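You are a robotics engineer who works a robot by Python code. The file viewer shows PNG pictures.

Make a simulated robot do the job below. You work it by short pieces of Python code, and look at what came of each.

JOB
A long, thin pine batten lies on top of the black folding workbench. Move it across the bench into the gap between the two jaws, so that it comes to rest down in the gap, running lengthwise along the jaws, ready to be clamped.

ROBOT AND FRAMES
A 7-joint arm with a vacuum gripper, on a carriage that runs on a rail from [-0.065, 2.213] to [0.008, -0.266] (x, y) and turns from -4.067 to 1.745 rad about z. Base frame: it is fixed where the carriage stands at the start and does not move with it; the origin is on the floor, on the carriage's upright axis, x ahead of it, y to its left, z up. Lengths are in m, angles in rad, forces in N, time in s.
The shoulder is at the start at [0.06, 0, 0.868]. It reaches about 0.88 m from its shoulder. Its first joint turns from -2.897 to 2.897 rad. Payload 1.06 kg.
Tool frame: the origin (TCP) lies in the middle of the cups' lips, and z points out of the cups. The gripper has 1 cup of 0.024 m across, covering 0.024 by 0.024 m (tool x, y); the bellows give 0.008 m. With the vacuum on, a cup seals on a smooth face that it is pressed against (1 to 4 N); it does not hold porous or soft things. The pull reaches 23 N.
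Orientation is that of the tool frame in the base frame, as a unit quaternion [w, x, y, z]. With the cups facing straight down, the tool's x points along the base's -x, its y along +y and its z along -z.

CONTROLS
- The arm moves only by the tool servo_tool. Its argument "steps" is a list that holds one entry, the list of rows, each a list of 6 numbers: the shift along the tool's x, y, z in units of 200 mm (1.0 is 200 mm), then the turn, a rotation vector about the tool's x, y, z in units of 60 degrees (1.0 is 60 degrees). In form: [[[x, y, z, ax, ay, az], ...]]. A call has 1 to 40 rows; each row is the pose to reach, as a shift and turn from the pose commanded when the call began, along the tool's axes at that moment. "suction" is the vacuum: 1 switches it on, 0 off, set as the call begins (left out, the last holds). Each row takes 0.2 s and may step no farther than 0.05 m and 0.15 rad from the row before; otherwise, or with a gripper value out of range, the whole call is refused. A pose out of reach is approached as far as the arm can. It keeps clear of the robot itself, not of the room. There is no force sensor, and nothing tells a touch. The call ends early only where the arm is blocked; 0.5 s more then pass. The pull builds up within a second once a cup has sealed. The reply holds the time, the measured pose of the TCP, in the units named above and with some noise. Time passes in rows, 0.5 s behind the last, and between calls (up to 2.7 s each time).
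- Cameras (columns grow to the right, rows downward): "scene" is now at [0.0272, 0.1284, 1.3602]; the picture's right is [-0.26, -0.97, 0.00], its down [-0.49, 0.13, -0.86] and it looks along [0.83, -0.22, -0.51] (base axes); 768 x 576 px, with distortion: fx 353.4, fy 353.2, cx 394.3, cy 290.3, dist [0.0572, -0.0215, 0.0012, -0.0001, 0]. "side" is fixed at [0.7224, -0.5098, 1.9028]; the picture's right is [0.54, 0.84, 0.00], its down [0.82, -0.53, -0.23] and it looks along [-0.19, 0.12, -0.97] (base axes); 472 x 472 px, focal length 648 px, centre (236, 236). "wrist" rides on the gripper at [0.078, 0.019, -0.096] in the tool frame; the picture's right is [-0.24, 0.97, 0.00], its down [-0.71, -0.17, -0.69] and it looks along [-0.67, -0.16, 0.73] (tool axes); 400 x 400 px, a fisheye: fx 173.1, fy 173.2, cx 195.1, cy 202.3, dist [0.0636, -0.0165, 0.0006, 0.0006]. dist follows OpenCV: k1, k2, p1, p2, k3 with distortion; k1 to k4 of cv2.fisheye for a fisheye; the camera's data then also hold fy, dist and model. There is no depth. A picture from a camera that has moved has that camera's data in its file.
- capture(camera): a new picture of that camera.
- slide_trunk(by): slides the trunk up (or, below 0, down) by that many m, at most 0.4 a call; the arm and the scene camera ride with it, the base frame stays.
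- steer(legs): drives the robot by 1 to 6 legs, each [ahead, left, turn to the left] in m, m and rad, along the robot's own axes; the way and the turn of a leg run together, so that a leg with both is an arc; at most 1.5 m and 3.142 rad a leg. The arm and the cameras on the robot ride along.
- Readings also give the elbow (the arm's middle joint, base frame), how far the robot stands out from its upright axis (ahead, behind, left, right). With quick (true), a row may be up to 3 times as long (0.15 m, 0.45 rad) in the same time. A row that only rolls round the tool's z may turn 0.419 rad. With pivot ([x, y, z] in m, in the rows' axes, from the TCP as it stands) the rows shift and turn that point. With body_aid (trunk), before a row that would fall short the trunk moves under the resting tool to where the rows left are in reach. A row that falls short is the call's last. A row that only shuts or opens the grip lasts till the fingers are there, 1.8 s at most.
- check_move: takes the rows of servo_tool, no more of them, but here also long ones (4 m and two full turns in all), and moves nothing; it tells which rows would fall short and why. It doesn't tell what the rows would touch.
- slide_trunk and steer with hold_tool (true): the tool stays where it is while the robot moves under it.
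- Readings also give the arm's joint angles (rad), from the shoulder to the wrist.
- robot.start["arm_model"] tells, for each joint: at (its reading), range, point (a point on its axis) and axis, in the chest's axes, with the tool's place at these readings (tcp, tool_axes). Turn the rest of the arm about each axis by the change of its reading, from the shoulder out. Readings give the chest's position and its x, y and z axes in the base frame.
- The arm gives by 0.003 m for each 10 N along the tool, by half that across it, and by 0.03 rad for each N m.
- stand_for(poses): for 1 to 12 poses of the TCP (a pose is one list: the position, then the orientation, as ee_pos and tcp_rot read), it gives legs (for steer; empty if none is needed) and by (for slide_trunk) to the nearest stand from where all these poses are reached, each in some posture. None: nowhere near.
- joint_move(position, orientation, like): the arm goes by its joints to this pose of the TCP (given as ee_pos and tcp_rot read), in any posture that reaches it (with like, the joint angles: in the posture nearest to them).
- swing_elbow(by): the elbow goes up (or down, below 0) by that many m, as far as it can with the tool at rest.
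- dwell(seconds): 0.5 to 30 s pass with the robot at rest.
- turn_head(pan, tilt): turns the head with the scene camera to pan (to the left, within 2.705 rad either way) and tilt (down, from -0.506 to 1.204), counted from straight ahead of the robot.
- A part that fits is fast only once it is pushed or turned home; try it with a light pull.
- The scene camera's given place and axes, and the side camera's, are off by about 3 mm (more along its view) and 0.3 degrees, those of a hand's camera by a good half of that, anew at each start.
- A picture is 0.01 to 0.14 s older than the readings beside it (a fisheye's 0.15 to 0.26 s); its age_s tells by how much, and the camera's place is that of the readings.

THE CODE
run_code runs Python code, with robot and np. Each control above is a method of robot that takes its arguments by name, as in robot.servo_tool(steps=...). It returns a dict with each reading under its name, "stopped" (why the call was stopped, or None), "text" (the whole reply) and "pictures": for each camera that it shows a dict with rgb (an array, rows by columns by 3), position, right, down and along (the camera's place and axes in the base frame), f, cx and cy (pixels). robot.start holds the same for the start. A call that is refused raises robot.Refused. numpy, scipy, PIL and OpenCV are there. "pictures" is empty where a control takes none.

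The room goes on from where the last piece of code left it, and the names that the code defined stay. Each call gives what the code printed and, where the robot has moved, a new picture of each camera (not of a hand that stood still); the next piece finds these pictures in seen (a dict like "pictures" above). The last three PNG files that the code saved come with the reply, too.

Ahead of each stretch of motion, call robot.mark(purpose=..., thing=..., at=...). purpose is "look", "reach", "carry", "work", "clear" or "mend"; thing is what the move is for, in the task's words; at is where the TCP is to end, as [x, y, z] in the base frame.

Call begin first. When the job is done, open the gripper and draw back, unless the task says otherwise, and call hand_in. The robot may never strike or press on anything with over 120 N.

Request:
begin()

```text
The code runs in /workdir/runs/start0.
time_s: 0.0
ee_pos: [0.5164, -0.108, 1.118]
tcp_rot: [0.0, 0.0, 1.0, 0.0]
joint angles: [0.145, 0.368, -0.148, 0.864, 0.056, 1.913, -0.264]
elbow: [0.2095, -0.0279, 1.1644]
trunk travel left (down, up): [-0.275, 0.315]
robot x, y, heading: [-0.0037, -0.0021, 0.003]
stands out: [0.562, 0.223, 2.426, 0.48]
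chest position: [0.0, -0.0, 0.8682]
chest axes: [[1.0, 0.0, 0.0], [0.0, 1.0, 0.0], [0.0, 0.0, 1.0]]
head pan, tilt: [-0.262, 0.531]
at 0 s; pictures: scene, wrist, side
```

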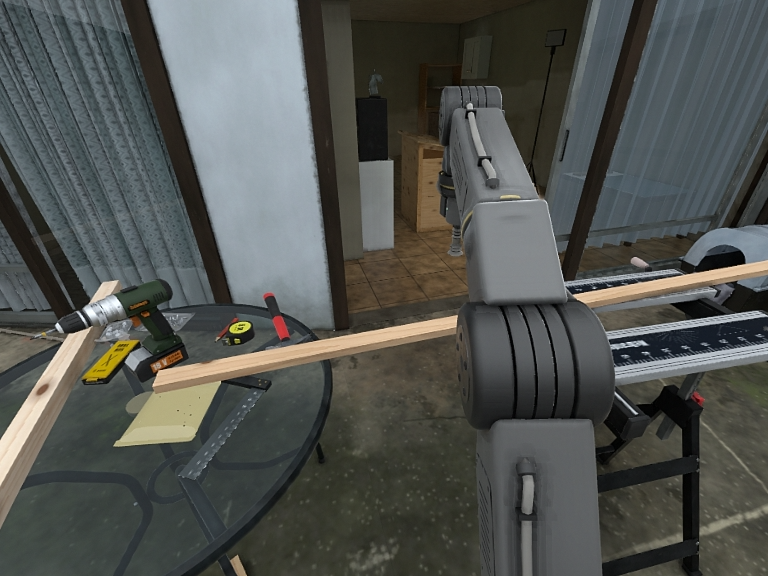

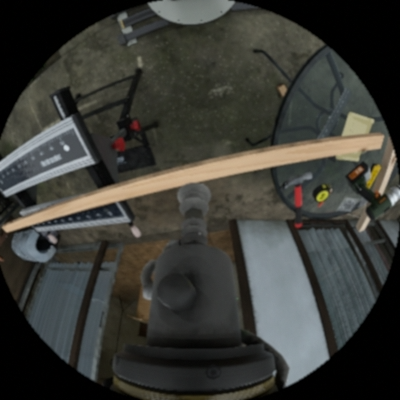

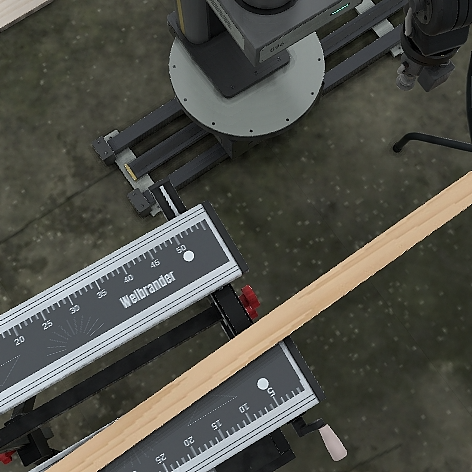

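```python
import cv2, json
from PIL import Image
S=robot.start
print(S.keys())
for k,v in S.items():
    if k not in('pictures','text'): print(k,v)
for c,p in S['pictures'].items():
    print(c,{k:v for k,v in p.items() if k!='rgb'})
    im=Image.fromarray(p['rgb']); im.save(f'start_{c}.png')
    im.resize((im.width*(2 if c=='scene' else 3),im.height*(2 if c=='scene' else 3)),Image.LANCZOS).save(f'big_{c}.png')
```

```text
dict_keys(['stopped', 'text', 'time_s', 'ee_pos', 'tcp_rot', 'joint angles', 'elbow', 'trunk travel left (down, up)', 'robot x, y, heading', 'stands out', 'chest position', 'chest axes', 'head pan, tilt', 'pictures', 'arm_model'])
stopped None
time_s 0.0
ee_pos [0.5164, -0.108, 1.118]
tcp_rot [0.0, 0.0, 1.0, 0.0]
joint angles [0.145, 0.368, -0.148, 0.864, 0.056, 1.913, -0.264]
elbow [0.2095, -0.0279, 1.1644]
trunk travel left (down, up) [-0.275, 0.315]
robot x, y, heading [-0.0037, -0.0021, 0.003]
stands out [0.562, 0.223, 2.426, 0.48]
chest position [0.0, -0.0, 0.8682]
chest axes [[1.0, 0.0, 0.0], [0.0, 1.0, 0.0], [0.0, 0.0, 1.0]]
head pan, tilt [-0.262, 0.531]
arm_model {'at': [0.14469, 0.36757, -0.14818, 0.86464, 0.05655, 1.91218, -0.26424], 'range': [[-2.86234, 2.86234], [-1.46608, 2.05949], [-2.56563, 2.56563], [0.03491, 2.56563], [-2.86234, 2.86234], [-2.00713, 2.00713], [-3.00197, 3.00197]], 'point': [[0.06, 0.0, -0.1637], [0.06, 0.0, 0.0], [0.0953, -0.0052, 0.0928], [0.2108, -0.0275, 0.2961], [0.3006, -0.0496, 0.3682], [0.5156, -0.1078, 0.4474], [0.5156, -0.1078, 0.3774]], 'axis': [[0.0, 0.0, -1.0], [0.1442, 0.9895, 0.0], [0.3555, -0.0518, 0.9332], [0.279, 0.9588, -0.053], [0.9095, -0.2461, 0.3352], [0.2611, 0.9653, 0.0002], [0.0004, 0.0001, -1.0]], 'slides': [False, False, False, False, False, False, False], 'tcp': [0.5156, -0.1078, 0.2494],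 'tool_axes': [[-1.0, -0.0001, -0.0004], [-0.0001, 1.0, 0.0001], [0.0004, 0.0001, -1.0]]}
scene {'position': array([0.0272, 0.1284, 1.3602]), 'right': array([-0.2596, -0.9657,  0.    ]), 'down': array([-0.488 ,  0.1312, -0.8629]), 'along': array([ 0.8334, -0.224 , -0.5053]), 'f': 353.4, 'cx': 394.3, 'cy': 290.3, 'fy': 353.2, 'dist': array([ 0.0572, -0.0215,  0.0012, -0.0001,  0.    ]), 'model': 'radial', 'age_s': 0.083}
wrist {'position': array([ 0.4378, -0.0901,  1.2143]), 'right': array([2.348e-01, 9.721e-01, 1.000e-04]), 'down': array([ 0.7082, -0.171 ,  0.6851]), 'along': array([ 0.6659, -0.1608, -0.7285]), 'f': 173.1, 'cx': 195.1, 'cy': 202.3, 'fy': 173.2, 'dist': array([ 0.0636, -0.0165,  0.0006,  0.0006]), 'model': 'fisheye', 'age_s': 0.216}
side {'position': array([ 0.7224, -0.5098,  1.9028]), 'right': array([0.5449, 0.8385, 0.    ]), 'down': array([ 0.8164, -0.5305, -0.2283]), 'along': array([-0.1914,  0.1244, -0.9736]), 'f': 648.4, 'cx': 236.0, 'cy': 236.0, 'age_s': 0.081}
at 0 s; pictures: big_wrist.png, start_side.png, big_side.png
```

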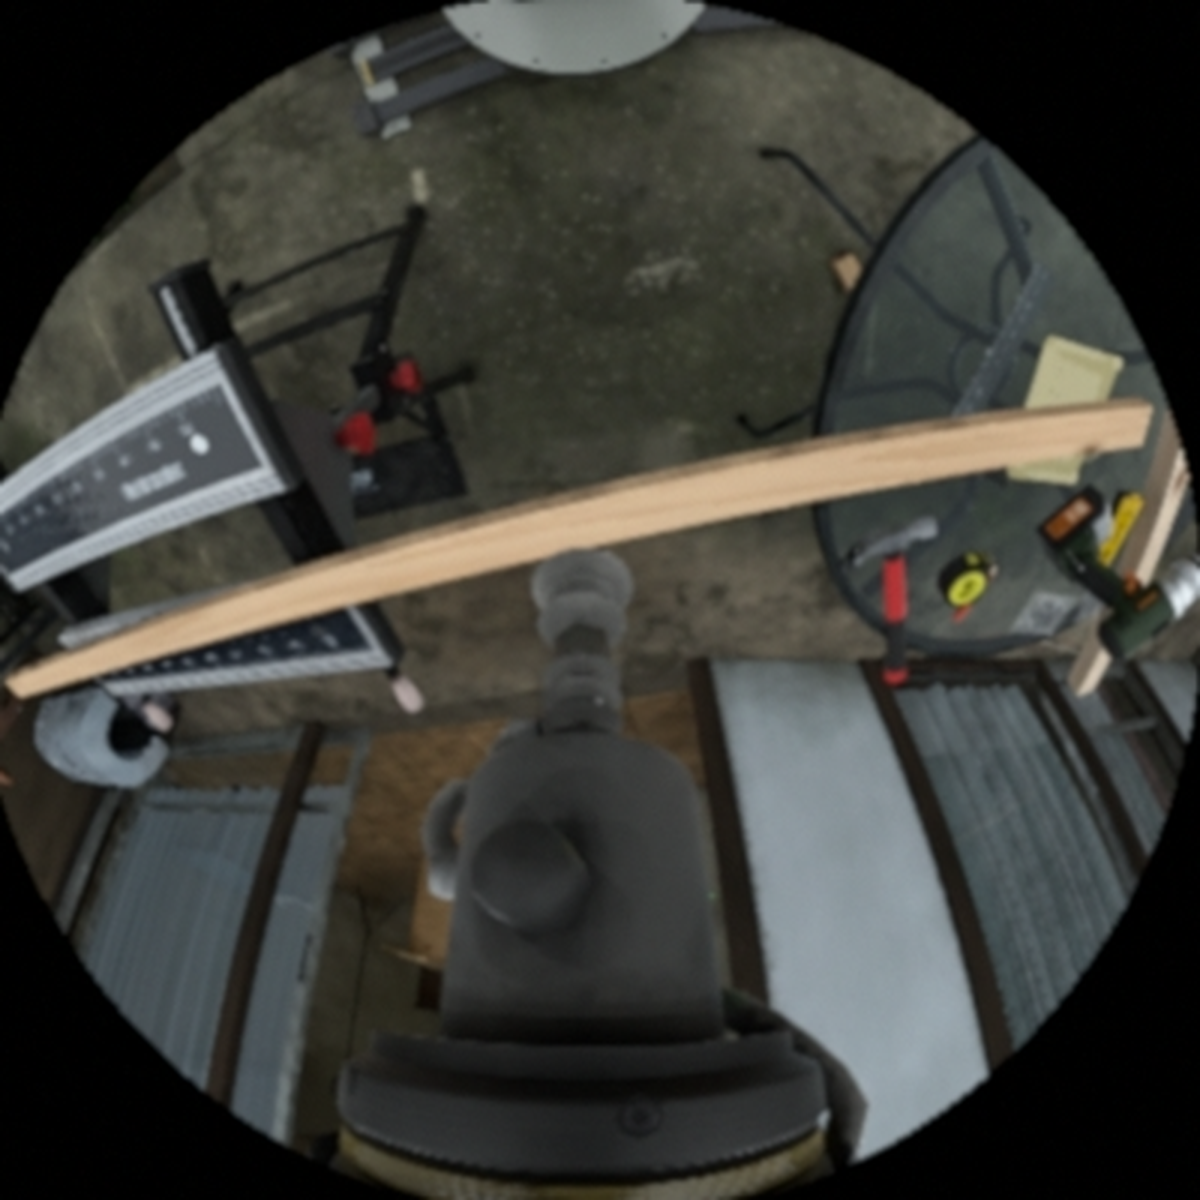

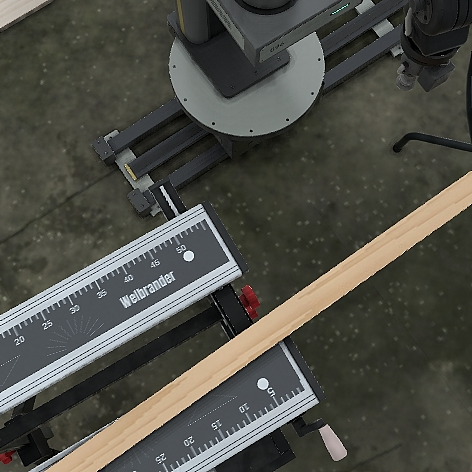

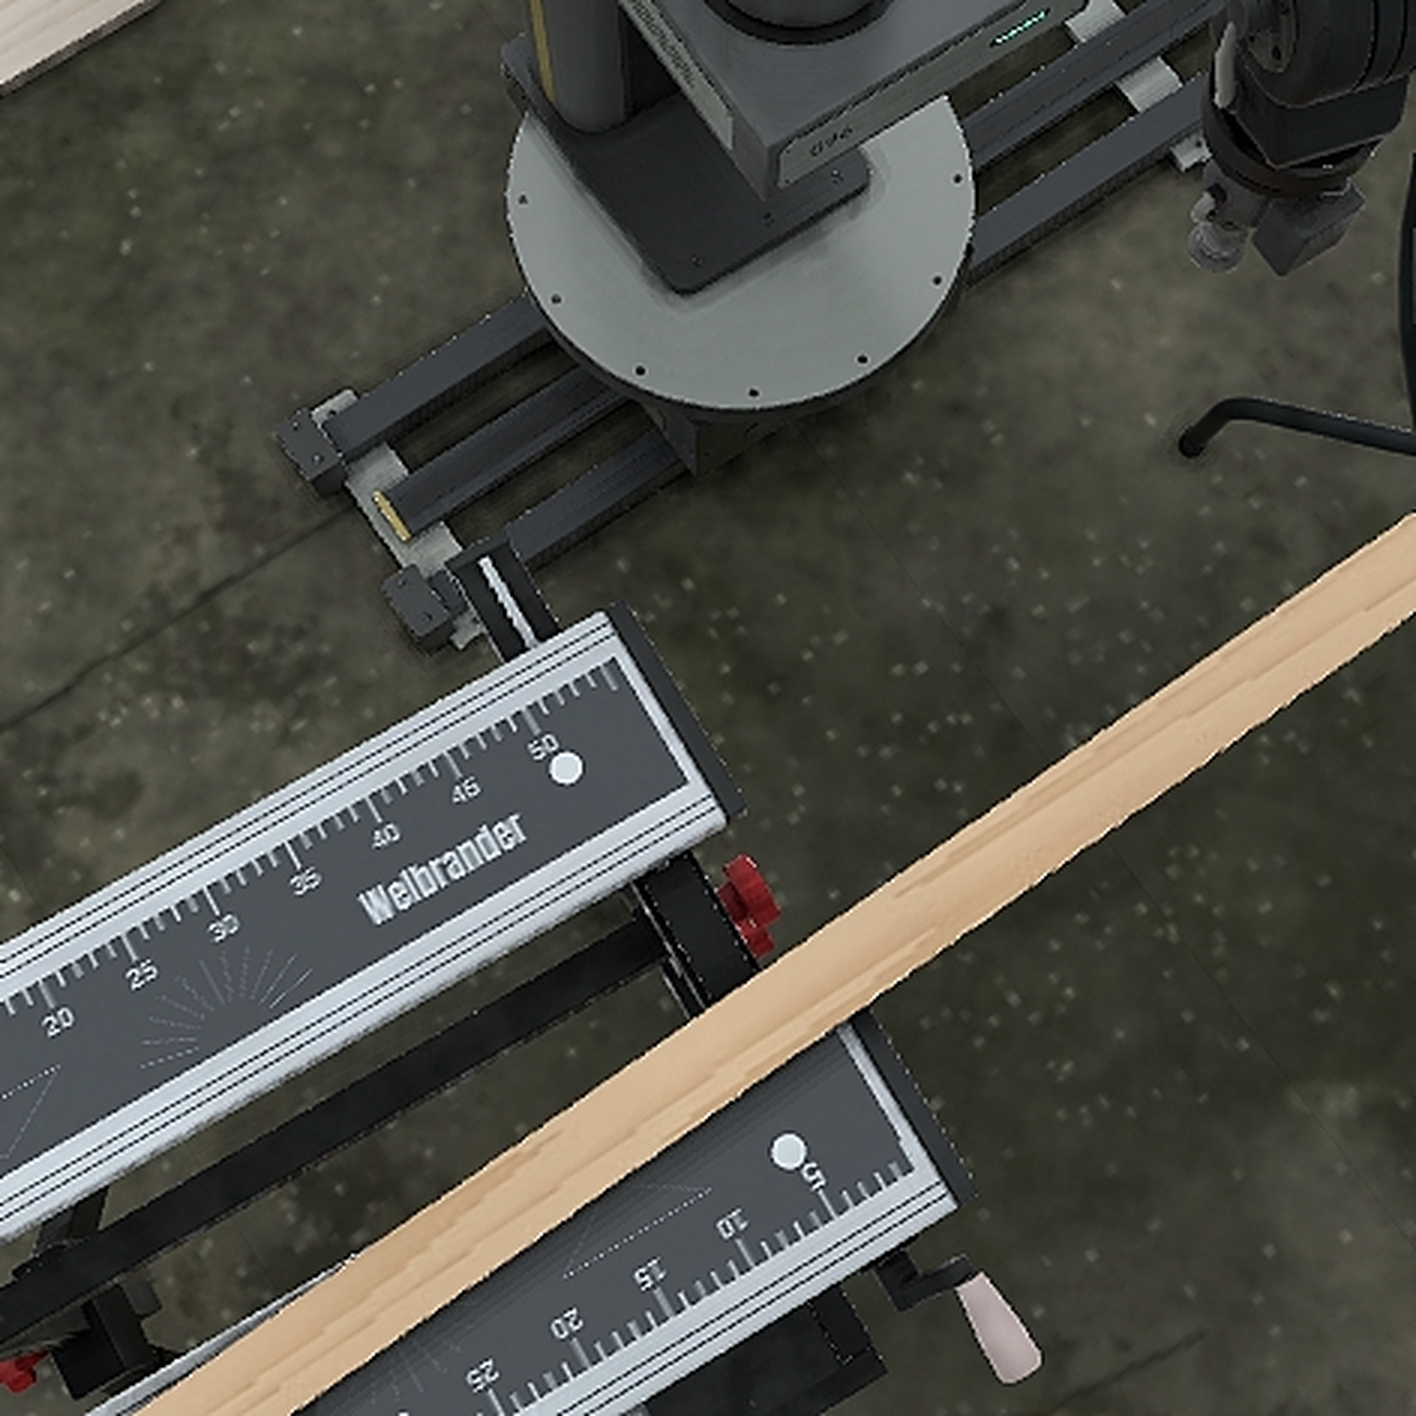

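View /workdir/runs/start0/big_scene.png

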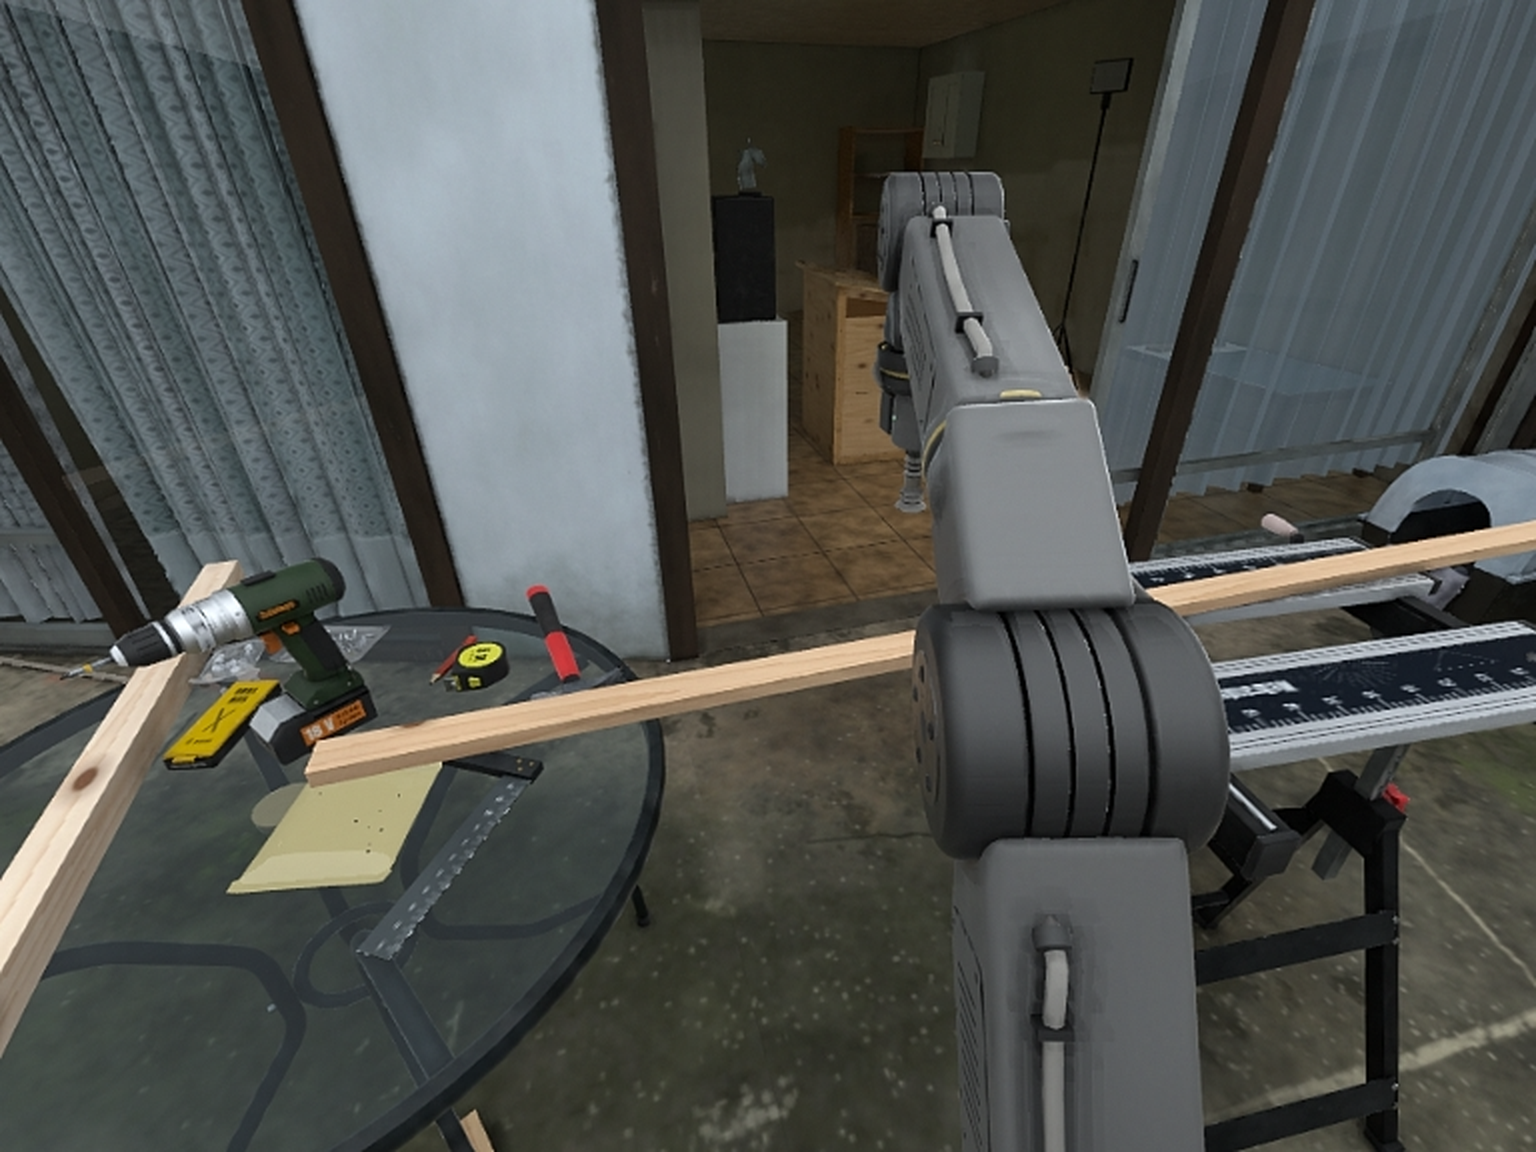

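```python
def Rm(p): return np.stack([p['right'],p['down'],p['along']],1).astype(float)
def Km(p): return np.array([[p['f'],0,p['cx']],[0,p.get('fy',p['f']),p['cy']],[0,0,1.]])
def ray(p,u,v):
    x=(u-p['cx'])/p['f']; y=(v-p['cy'])/p.get('fy',p['f'])
    m=p.get('model')
    if m=='fisheye':
        k=p['dist']; td=np.hypot(x,y); t=td
        for i in range(30):
            t-= (t*(1+k[0]*t**2+k[1]*t**4+k[2]*t**6+k[3]*t**8)-td)/(1+3*k[0]*t**2+5*k[1]*t**4+7*k[2]*t**6+9*k[3]*t**8)
        d=np.array([np.sin(t)*x/td,np.sin(t)*y/td,np.cos(t)])
    elif m=='radial':
        q=cv2.undistortPointsIter(np.array([[[u,v]]],float),Km(p),np.array(p['dist'],float),None,None,(3,100,1e-10))[0,0]
        d=np.array([q[0],q[1],1])
    else: d=np.array([x,y,1])
    d=Rm(p)@d
    return np.array(p['position'],float),d/np.linalg.norm(d)
def proj(p,X):
    X=np.atleast_2d(np.array(X,float)); c=(X-p['position'])@Rm(p)
    m=p.get('model')
    if m=='fisheye':
        k=p['dist']; r=np.hypot(c[:,0],c[:,1]); t=np.arctan2(r,c[:,2]); td=t*(1+k[0]*t**2+k[1]*t**4+k[2]*t**6+k[3]*t**8)
        x=c[:,0]/r*td;y=c[:,1]/r*td
    else:
        x=c[:,0]/c[:,2];y=c[:,1]/c[:,2]
        if m=='radial':
            k1,k2,p1,p2,k3=p['dist']; r2=x*x+y*y; s=1+k1*r2+k2*r2**2+k3*r2**3
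            x,y=x*s+2*p1*x*y+p2*(r2+2*x*x), y*s+p1*(r2+2*y*y)+2*p2*x*y
    return np.stack([x*p['f']+p['cx'],y*p.get('fy',p['f'])+p['cy']],1)
def onz(p,u,v,z):
    o,d=ray(p,u,v); return o+d*(z-o[2])/d[2]
def tri(*rs):
    A=np.zeros((3,3));b=np.zeros(3)
    for o,d in rs:
        M=np.eye(3)-np.outer(d,d);A+=M;b+=M@o
    X=np.linalg.solve(A,b)
    return X.round(4),[round(float(np.linalg.norm(np.cross(X-o,d))),4) for o,d in rs]
P0=S['pictures']; sc,wr,sd=P0['scene'],P0['wrist'],P0['side']
def un(u,v,s): return ((u+.5)/s-.5,(v+.5)/s-.5)
print('left end far',tri(ray(sc,*un(317,741,2)),ray(wr,*un(1145,443,3))))
print('left end near',tri(ray(sc,*un(305,772,2)),ray(wr,*un(1152,405,3))))
print('near jaw dot',tri(ray(sd,*un(566,768,3)),ray(wr,*un(199,443,3))))
print('near jaw corner gap',tri(ray(sd,*un(727,822,3)),ray(wr,*un(287,488,3))))
print('near jaw corner out',tri(ray(sd,*un(606,612,3)),ray(wr,*un(218,348,3))))
print('far jaw corner out',tri(ray(sd,*un(957,1207,3)),ray(wr,*un(390,665,3))))
print('handle',tri(ray(sd,*un(1020,1372,3)),ray(wr,*un(413,705,3))))
def crop(p,box,s,name):
    im=Image.fromarray(p['rgb']).crop(box); im=im.resize((im.width*s,im.height*s),Image.BICUBIC); im.save(name)
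crop(sc,(560,220,768,420),6,'c1.png')
crop(wr,(0,80,160,280),6,'c2.png')
crop(sc,(100,300,300,440),6,'c3.png')
```

```text
left end far (array([0.6727, 0.4424, 0.8582]), [0.0002, 0.0002])
left end near (array([0.6317, 0.442 , 0.8545]), [0.0015, 0.0015])
near jaw dot (array([ 0.5008, -0.4588,  0.8431]), [0.0018, 0.0018])
near jaw corner gap (array([ 0.5739, -0.3998,  0.8385]), [0.0015, 0.0015])
near jaw corner out (array([ 0.4359, -0.3915,  0.8385]), [0.0022, 0.0022])
far jaw corner out (array([ 0.8116, -0.412 ,  0.8433]), [0.0003, 0.0003])
handle (array([ 0.8995, -0.4306,  0.8335]), [0.0003, 0.0003])
at 0 s; pictures: c1.png, c2.png, c3.png
```

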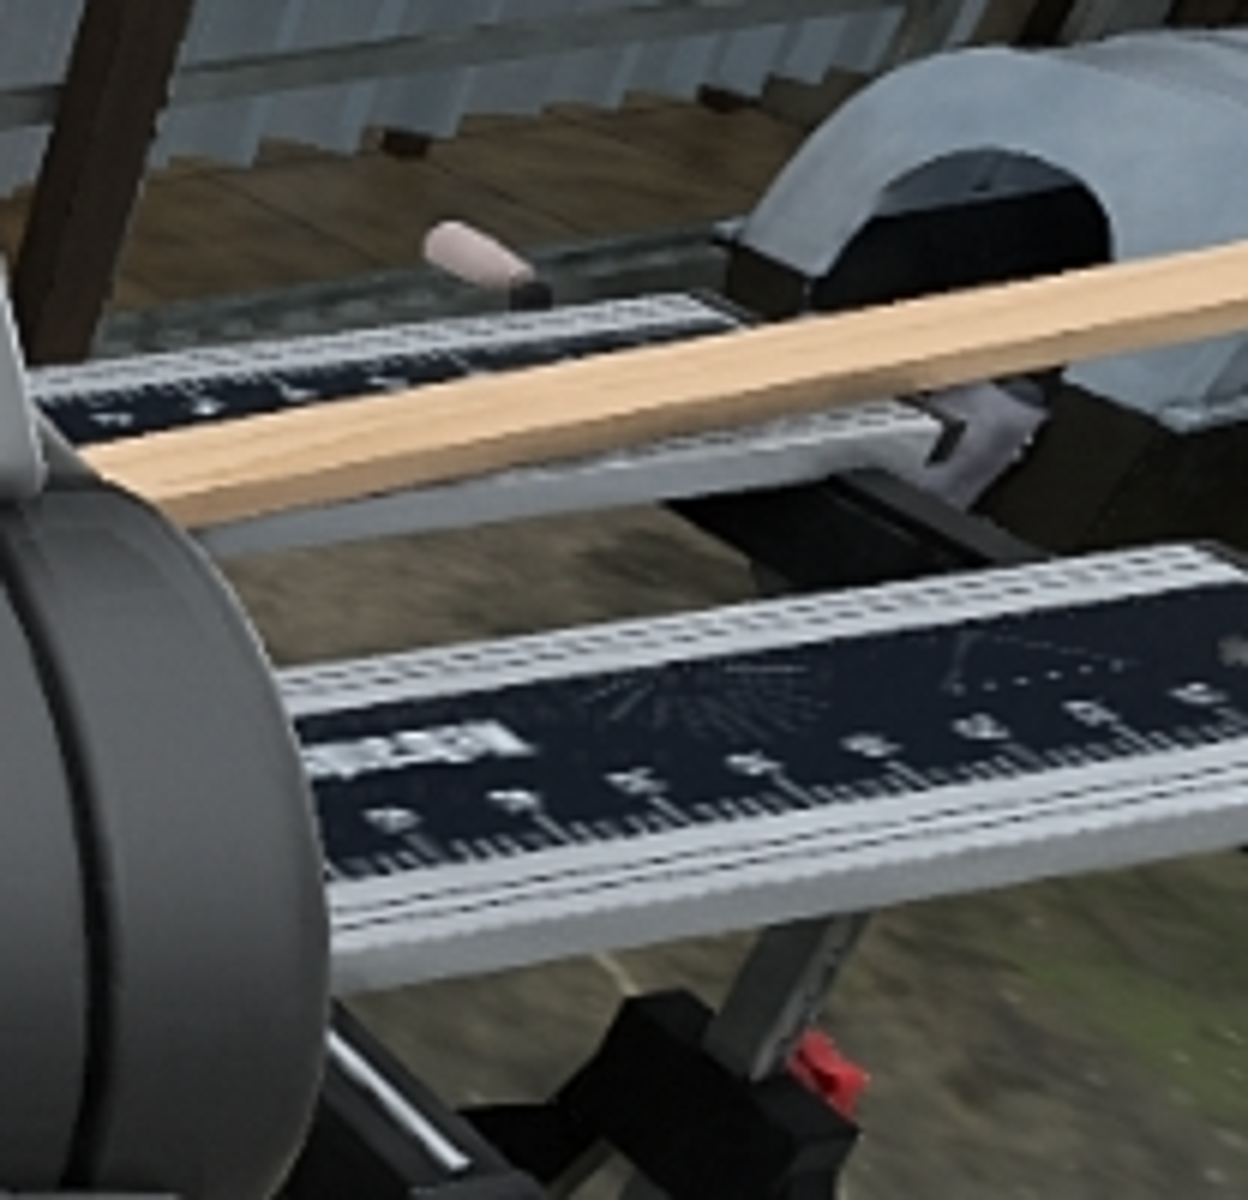

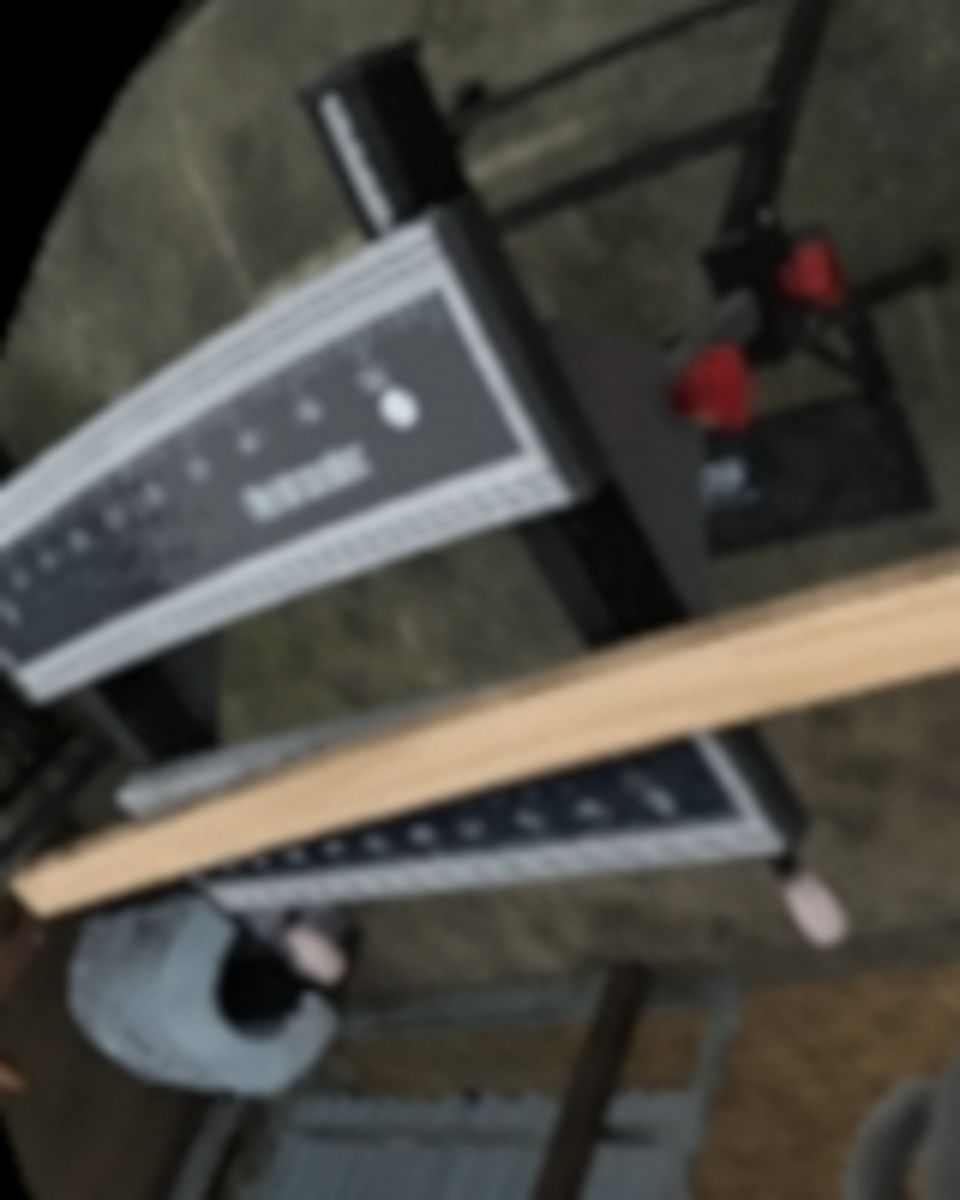

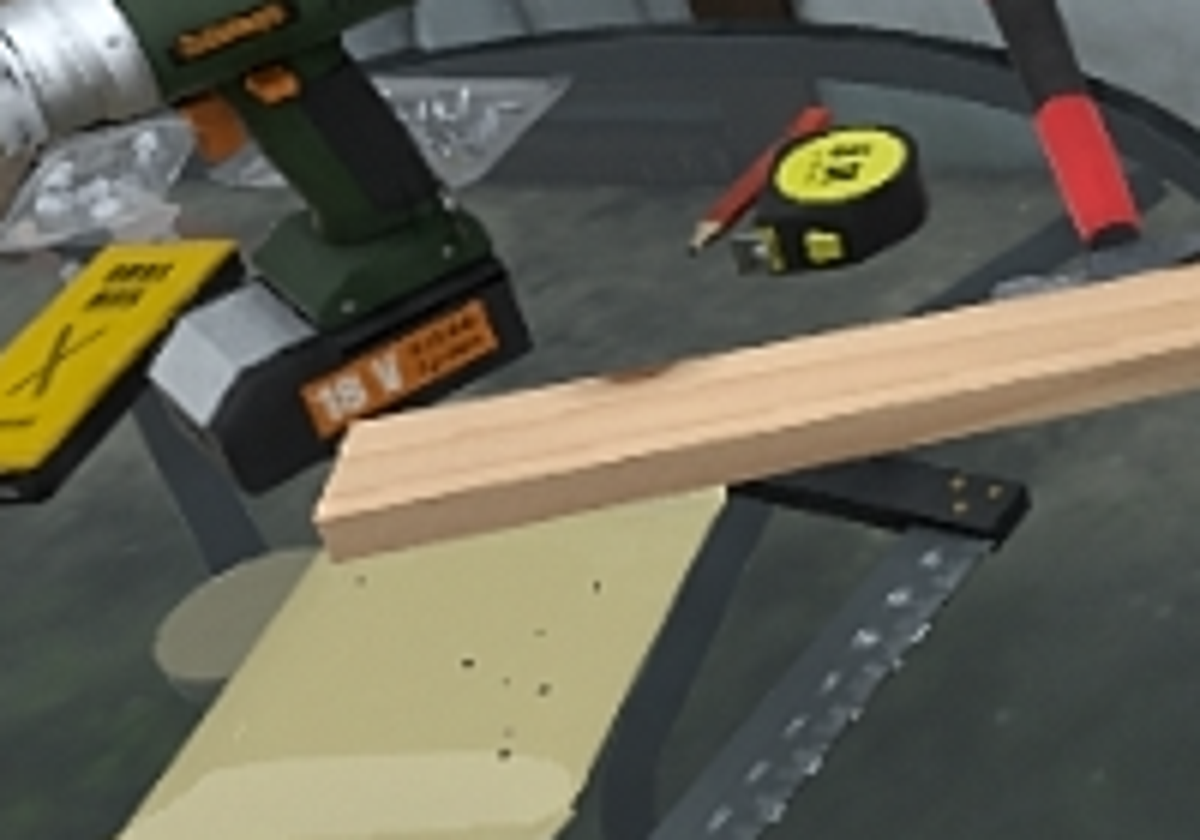

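```python
robot.mark(purpose="look",thing="pine batten and the gap between the jaws",at=[0.5164,-0.108,1.118])
r=robot.turn_head(pan=-0.85,tilt=0.55)
print(r['text'])
print(r['pictures'].keys())
```

```text
time_s: 1.4
ee_pos: [0.5165, -0.108, 1.118]
tcp_rot: [0.0, 0.0, 1.0, 0.0]
joint angles: [0.145, 0.368, -0.148, 0.864, 0.056, 1.913, -0.264]
elbow: [0.2095, -0.0279, 1.1644]
trunk travel left (down, up): [-0.275, 0.315]
robot x, y, heading: [-0.0037, -0.0021, 0.003]
stands out: [0.562, 0.223, 2.426, 0.48]
chest position: [0.0, -0.0, 0.8682]
chest axes: [[1.0, 0.0, 0.0], [0.0, 1.0, 0.0], [0.0, 0.0, 1.0]]
head pan, tilt: [-0.85, 0.552]
dict_keys([])
at 1 s; pictures: scene, wrist, side
```

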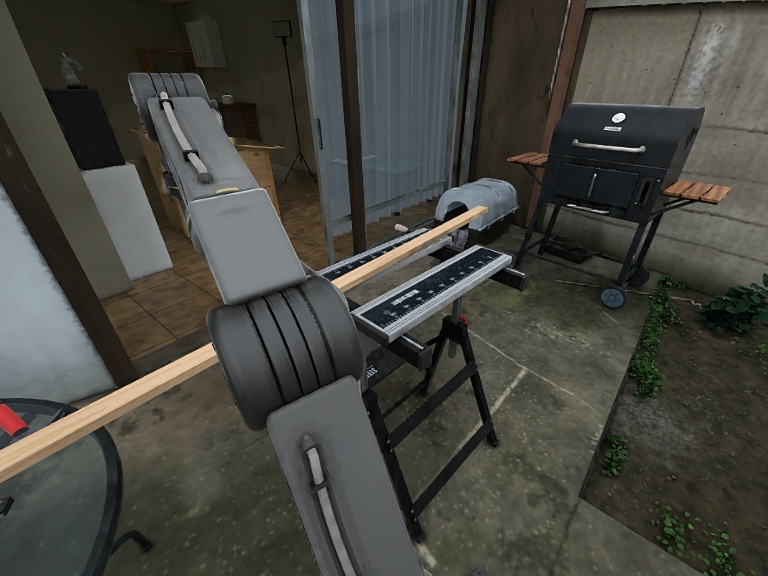

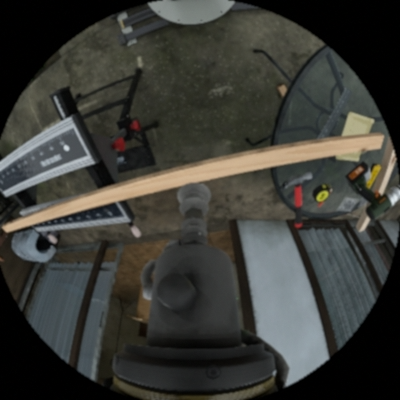

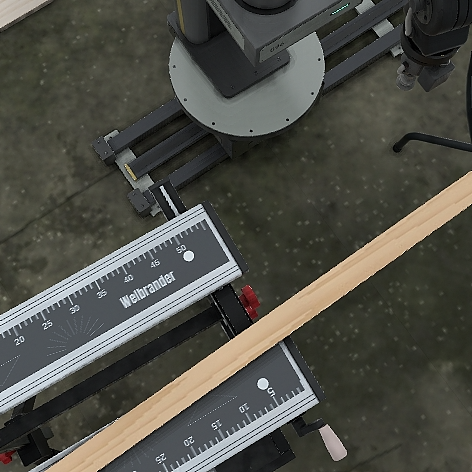

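```python
P1=dict(seen); sc1=P1['scene']
print({k:v for k,v in sc1.items() if k!='rgb'})
crop(sc1,(310,180,550,390),6,'c1.png')
crop(sc1,(420,190,520,270),12,'c2.png')
crop(sd,(160,230,340,410),7,'c3.png')
```

```text
{'position': array([-8.0000e-04,  8.4400e-02,  1.3582e+00]), 'right': array([-0.7509, -0.6604,  0.    ]), 'down': array([-0.346 ,  0.3934, -0.8518]), 'along': array([ 0.5626, -0.6396, -0.5239]), 'f': 353.4, 'cx': 394.3, 'cy': 290.3, 'fy': 353.2, 'dist': array([ 0.0572, -0.0215,  0.0012, -0.0001,  0.    ]), 'model': 'radial', 'age_s': 0.078}
at 1 s; pictures: c1.png, c2.png, c3.png
```

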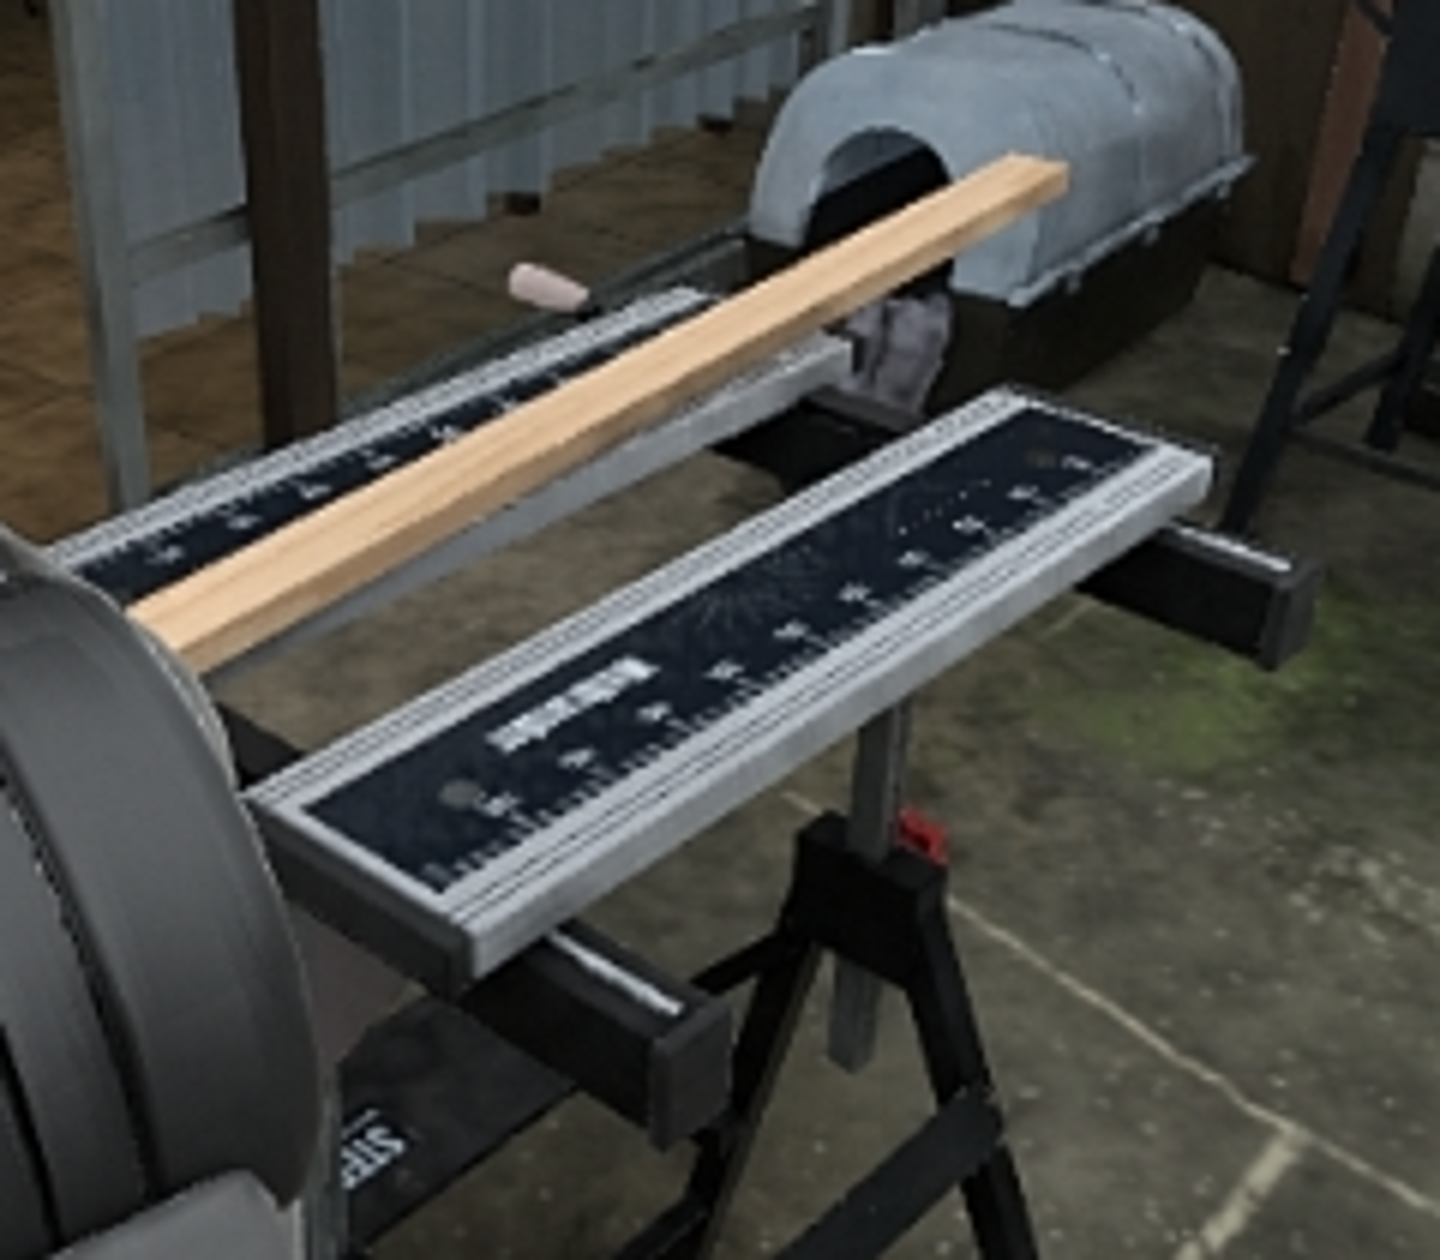

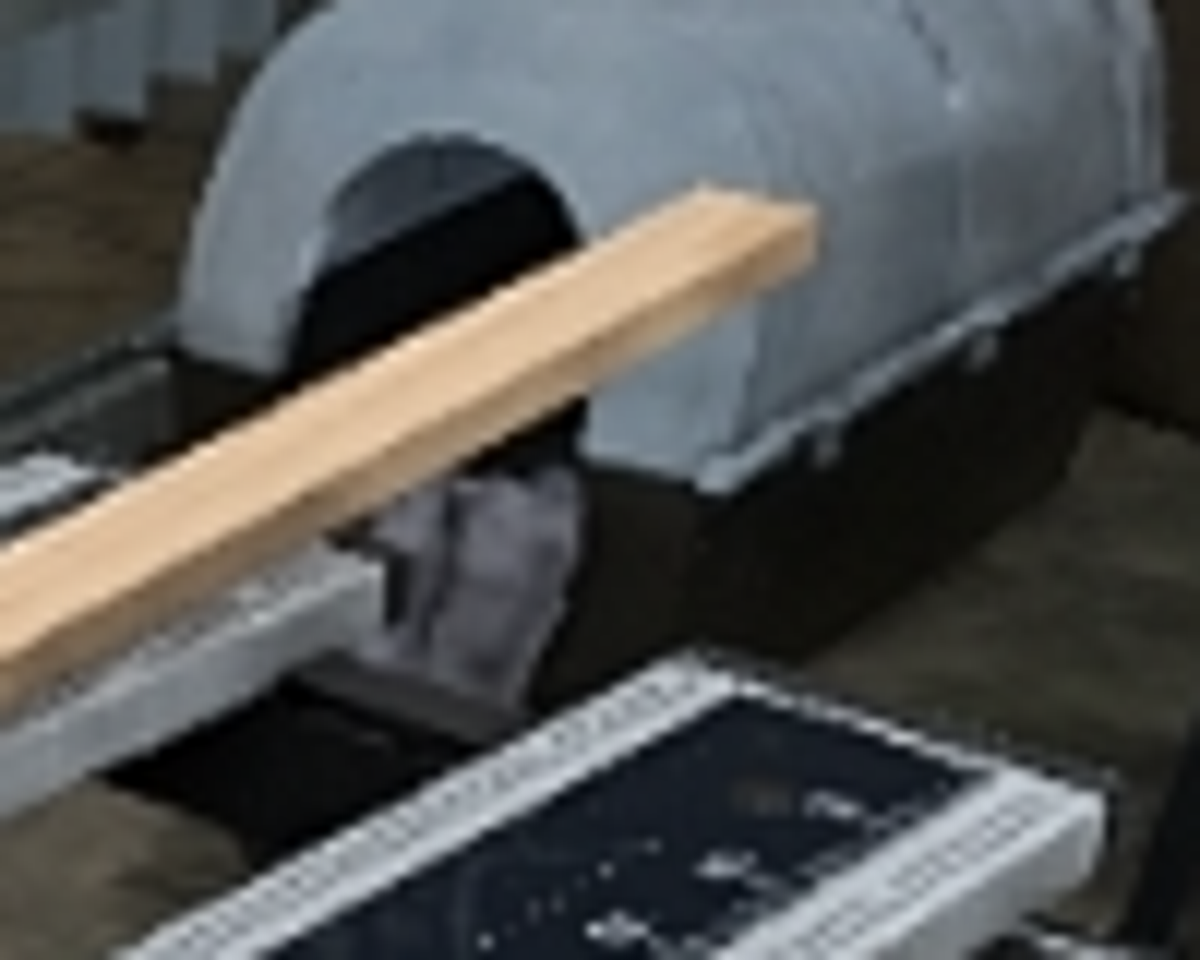

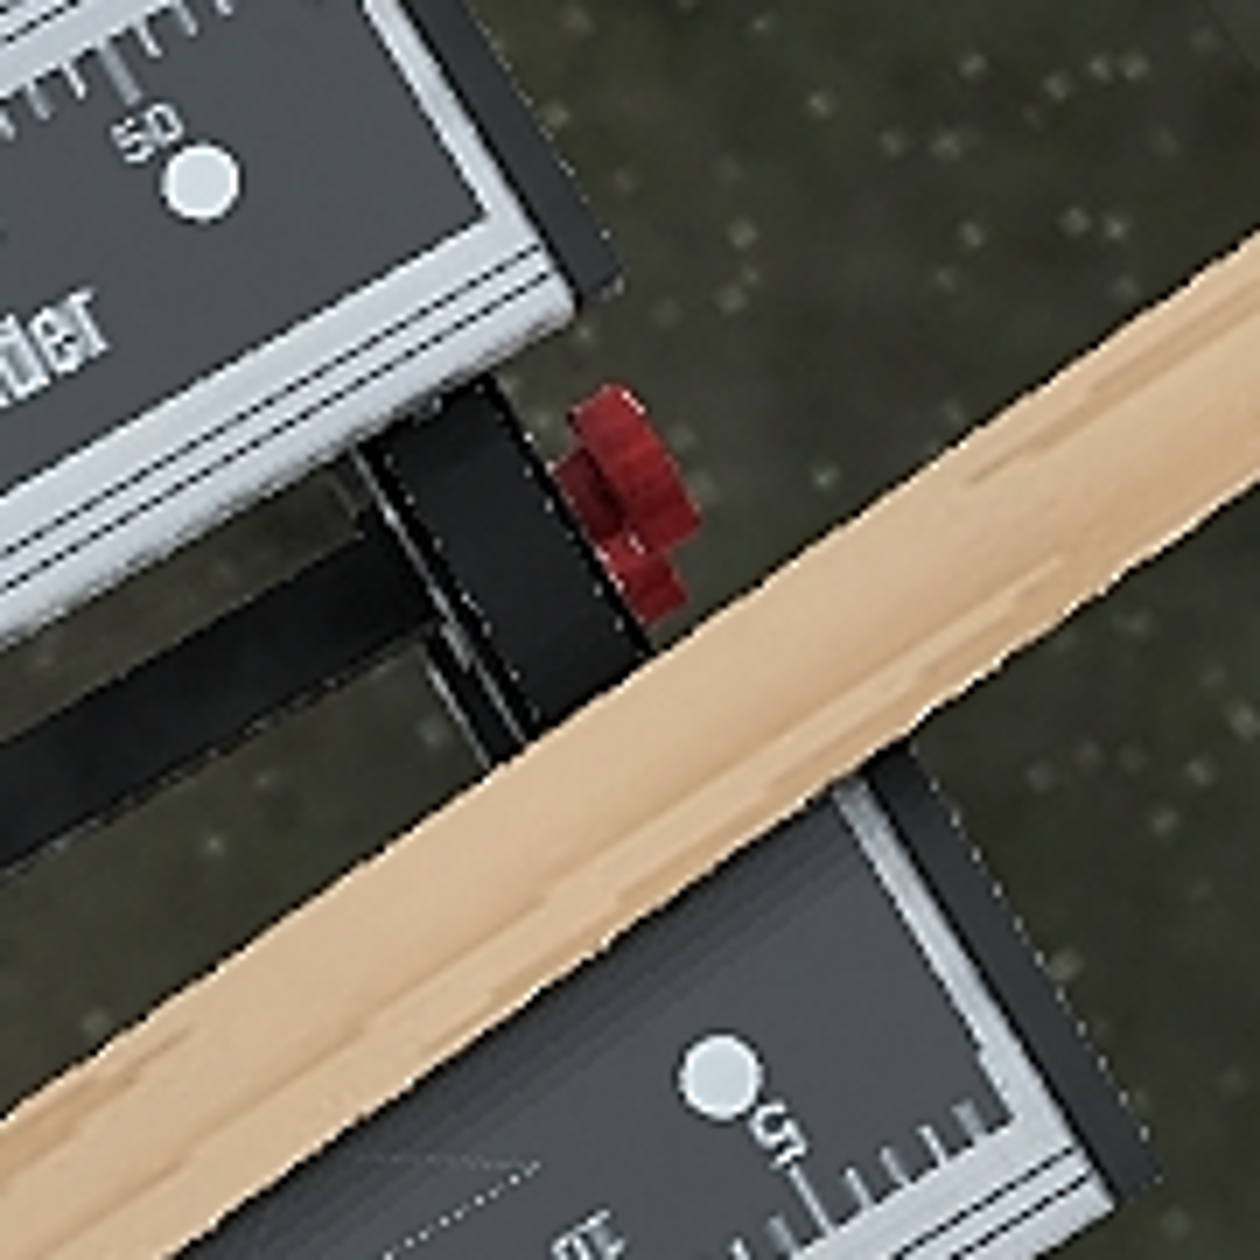

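```python
def cu(u,v,x0,y0,s): return (x0+(u+.5)/s-.5,y0+(v+.5)/s-.5)
print('dot',tri(ray(sd,*cu(201,183,160,230,7)),ray(sc1,*cu(459,794,310,180,6))))
print('label corner gap',tri(ray(sd,*cu(487,212,160,230,7)),ray(sc1,*cu(303,807,310,180,6)),ray(wr,*cu(528,455,0,80,6))))
print('label corner out',tri(ray(sd,*un(613,655,3)),ray(sc1,*cu(441,895,310,180,6)),ray(wr,*cu(441,288,0,80,6))))
print('rail white tip',tri(ray(sd,*un(485,560,3)),ray(sc1,*cu(678,1010,310,180,6)),ray(wr,*cu(328,97,0,80,6))))
for z in (0.855,0.86,0.865):
    print(z,'right end',onz(sc1,*cu(705,185,420,190,12),z).round(4),onz(sc1,*cu(820,207,420,190,12),z).round(4), onz(wr,*cu(45,918,0,80,6),z).round(4),onz(wr,*cu(12,882,0,80,6),z).round(4))
    print('  left end',onz(sc,*cu(352,421,100,300,6),z).round(4),onz(sc,*cu(315,520,100,300,6),z).round(4))
print(tri(ray(sc1,*cu(705,185,420,190,12)),ray(wr,*cu(45,918,0,80,6))))
for z in (0.835,0.84,0.845):
    print(z,'near jaw',[onz(sc1,*cu(*q,310,180,6),z).round(4) for q in [(248,795),(1003,390),(1212,457),(473,933)]],'far jaw',onz(sc1,*cu(850,343,310,180,6),z).round(4))
# orthophoto
def ortho(p,z,x0,x1,y0,y1,res):
    xs=np.arange(x1,x0,-res); ys=np.arange(y1,y0,-res)
    X,Y=np.meshgrid(xs,ys,indexing='ij')
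    uv=proj(p,np.stack([X.ravel(),Y.ravel(),np.full(X.size,z)],1)).astype(np.float32)
    im=cv2.remap(p['rgb'],uv[:,0].reshape(X.shape),uv[:,1].reshape(X.shape),cv2.INTER_CUBIC)
    im=np.ascontiguousarray(im)
    for x in np.arange(np.ceil(x0*10)/10,x1,0.1):
        r_=int(round((x1-x)/res)); cv2.line(im,(0,r_),(im.shape[1],r_),(0,255,255),1); cv2.putText(im,f'{x:.1f}',(2,r_-2),0,0.4,(0,255,255))
    for y in np.arange(np.ceil(y0*10)/10,y1,0.1):
        c_=int(round((y1-y)/res)); cv2.line(im,(c_,0),(c_,im.shape[0]),(0,255,255),1); cv2.putText(im,f'{y:.1f}',(c_+2,12),0,0.4,(0,255,255))
    return im
Image.fromarray(np.vstack([ortho(p,0.84,0.35,0.9,-1.5,-0.1,0.001) for p in (sd,sc1,wr)])).save('o1.png')
Image.fromarray(np.vstack([ortho(p,0.86,0.5,0.9,-1.5,0.6,0.00125) for p in (sd,sc,sc1,wr)])).save('o2.png')
```

```text
dot (array([ 0.5003, -0.4575,  0.8403]), [0.0026, 0.0026])
label corner gap (array([ 0.5444, -0.4054,  0.8423]), [0.0026, 0.0018, 0.0032])
label corner out (array([ 0.4614, -0.4019,  0.8411]), [0.0034, 0.0025, 0.0039])
rail white tip (array([ 0.3647, -0.4316,  0.8163]), [0.0021, 0.0016, 0.002])
0.855 right end [ 0.7377 -1.3194  0.855 ] [ 0.6932 -1.3242  0.855 ] [ 0.7434 -1.3309  0.855 ] [ 0.6895 -1.3201  0.855 ]
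  left end [0.6788 0.445  0.855 ] [0.6318 0.4429 0.855 ]
0.86 right end [ 0.7303 -1.3055  0.86  ] [ 0.6863 -1.3102  0.86  ] [ 0.7392 -1.3137  0.86  ] [ 0.686 -1.303  0.86 ]
  left end [0.6724 0.4419 0.86  ] [0.6259 0.4398 0.86  ]
0.865 right end [ 0.723  -1.2915  0.865 ] [ 0.6794 -1.2962  0.865 ] [ 0.7349 -1.2964  0.865 ] [ 0.6825 -1.2858  0.865 ]
  left end [0.6659 0.4387 0.865 ] [0.6199 0.4367 0.865 ]
(array([ 0.7424, -1.3279,  0.8539]), [0.0019, 0.0019])
0.835 near jaw [array([ 0.5742, -0.4007,  0.835 ]), array([ 0.5461, -0.9822,  0.835 ]), array([ 0.4128, -0.9784,  0.835 ]), array([ 0.4392, -0.395 ,  0.835 ])] far jaw [ 0.6538 -0.9823  0.835 ]
0.84 near jaw [array([ 0.5687, -0.3961,  0.84  ]), array([ 0.5408, -0.972 ,  0.84  ]), array([ 0.4089, -0.9682,  0.84  ]), array([ 0.435 , -0.3904,  0.84  ])] far jaw [ 0.6476 -0.9721  0.84  ]
0.845 near jaw [array([ 0.5632, -0.3915,  0.845 ]), array([ 0.5356, -0.9618,  0.845 ]), array([ 0.4049, -0.9581,  0.845 ]), array([ 0.4308, -0.3858,  0.845 ])] far jaw [ 0.6413 -0.9619  0.845 ]
at 1 s; pictures: o1.png, o2.png
```

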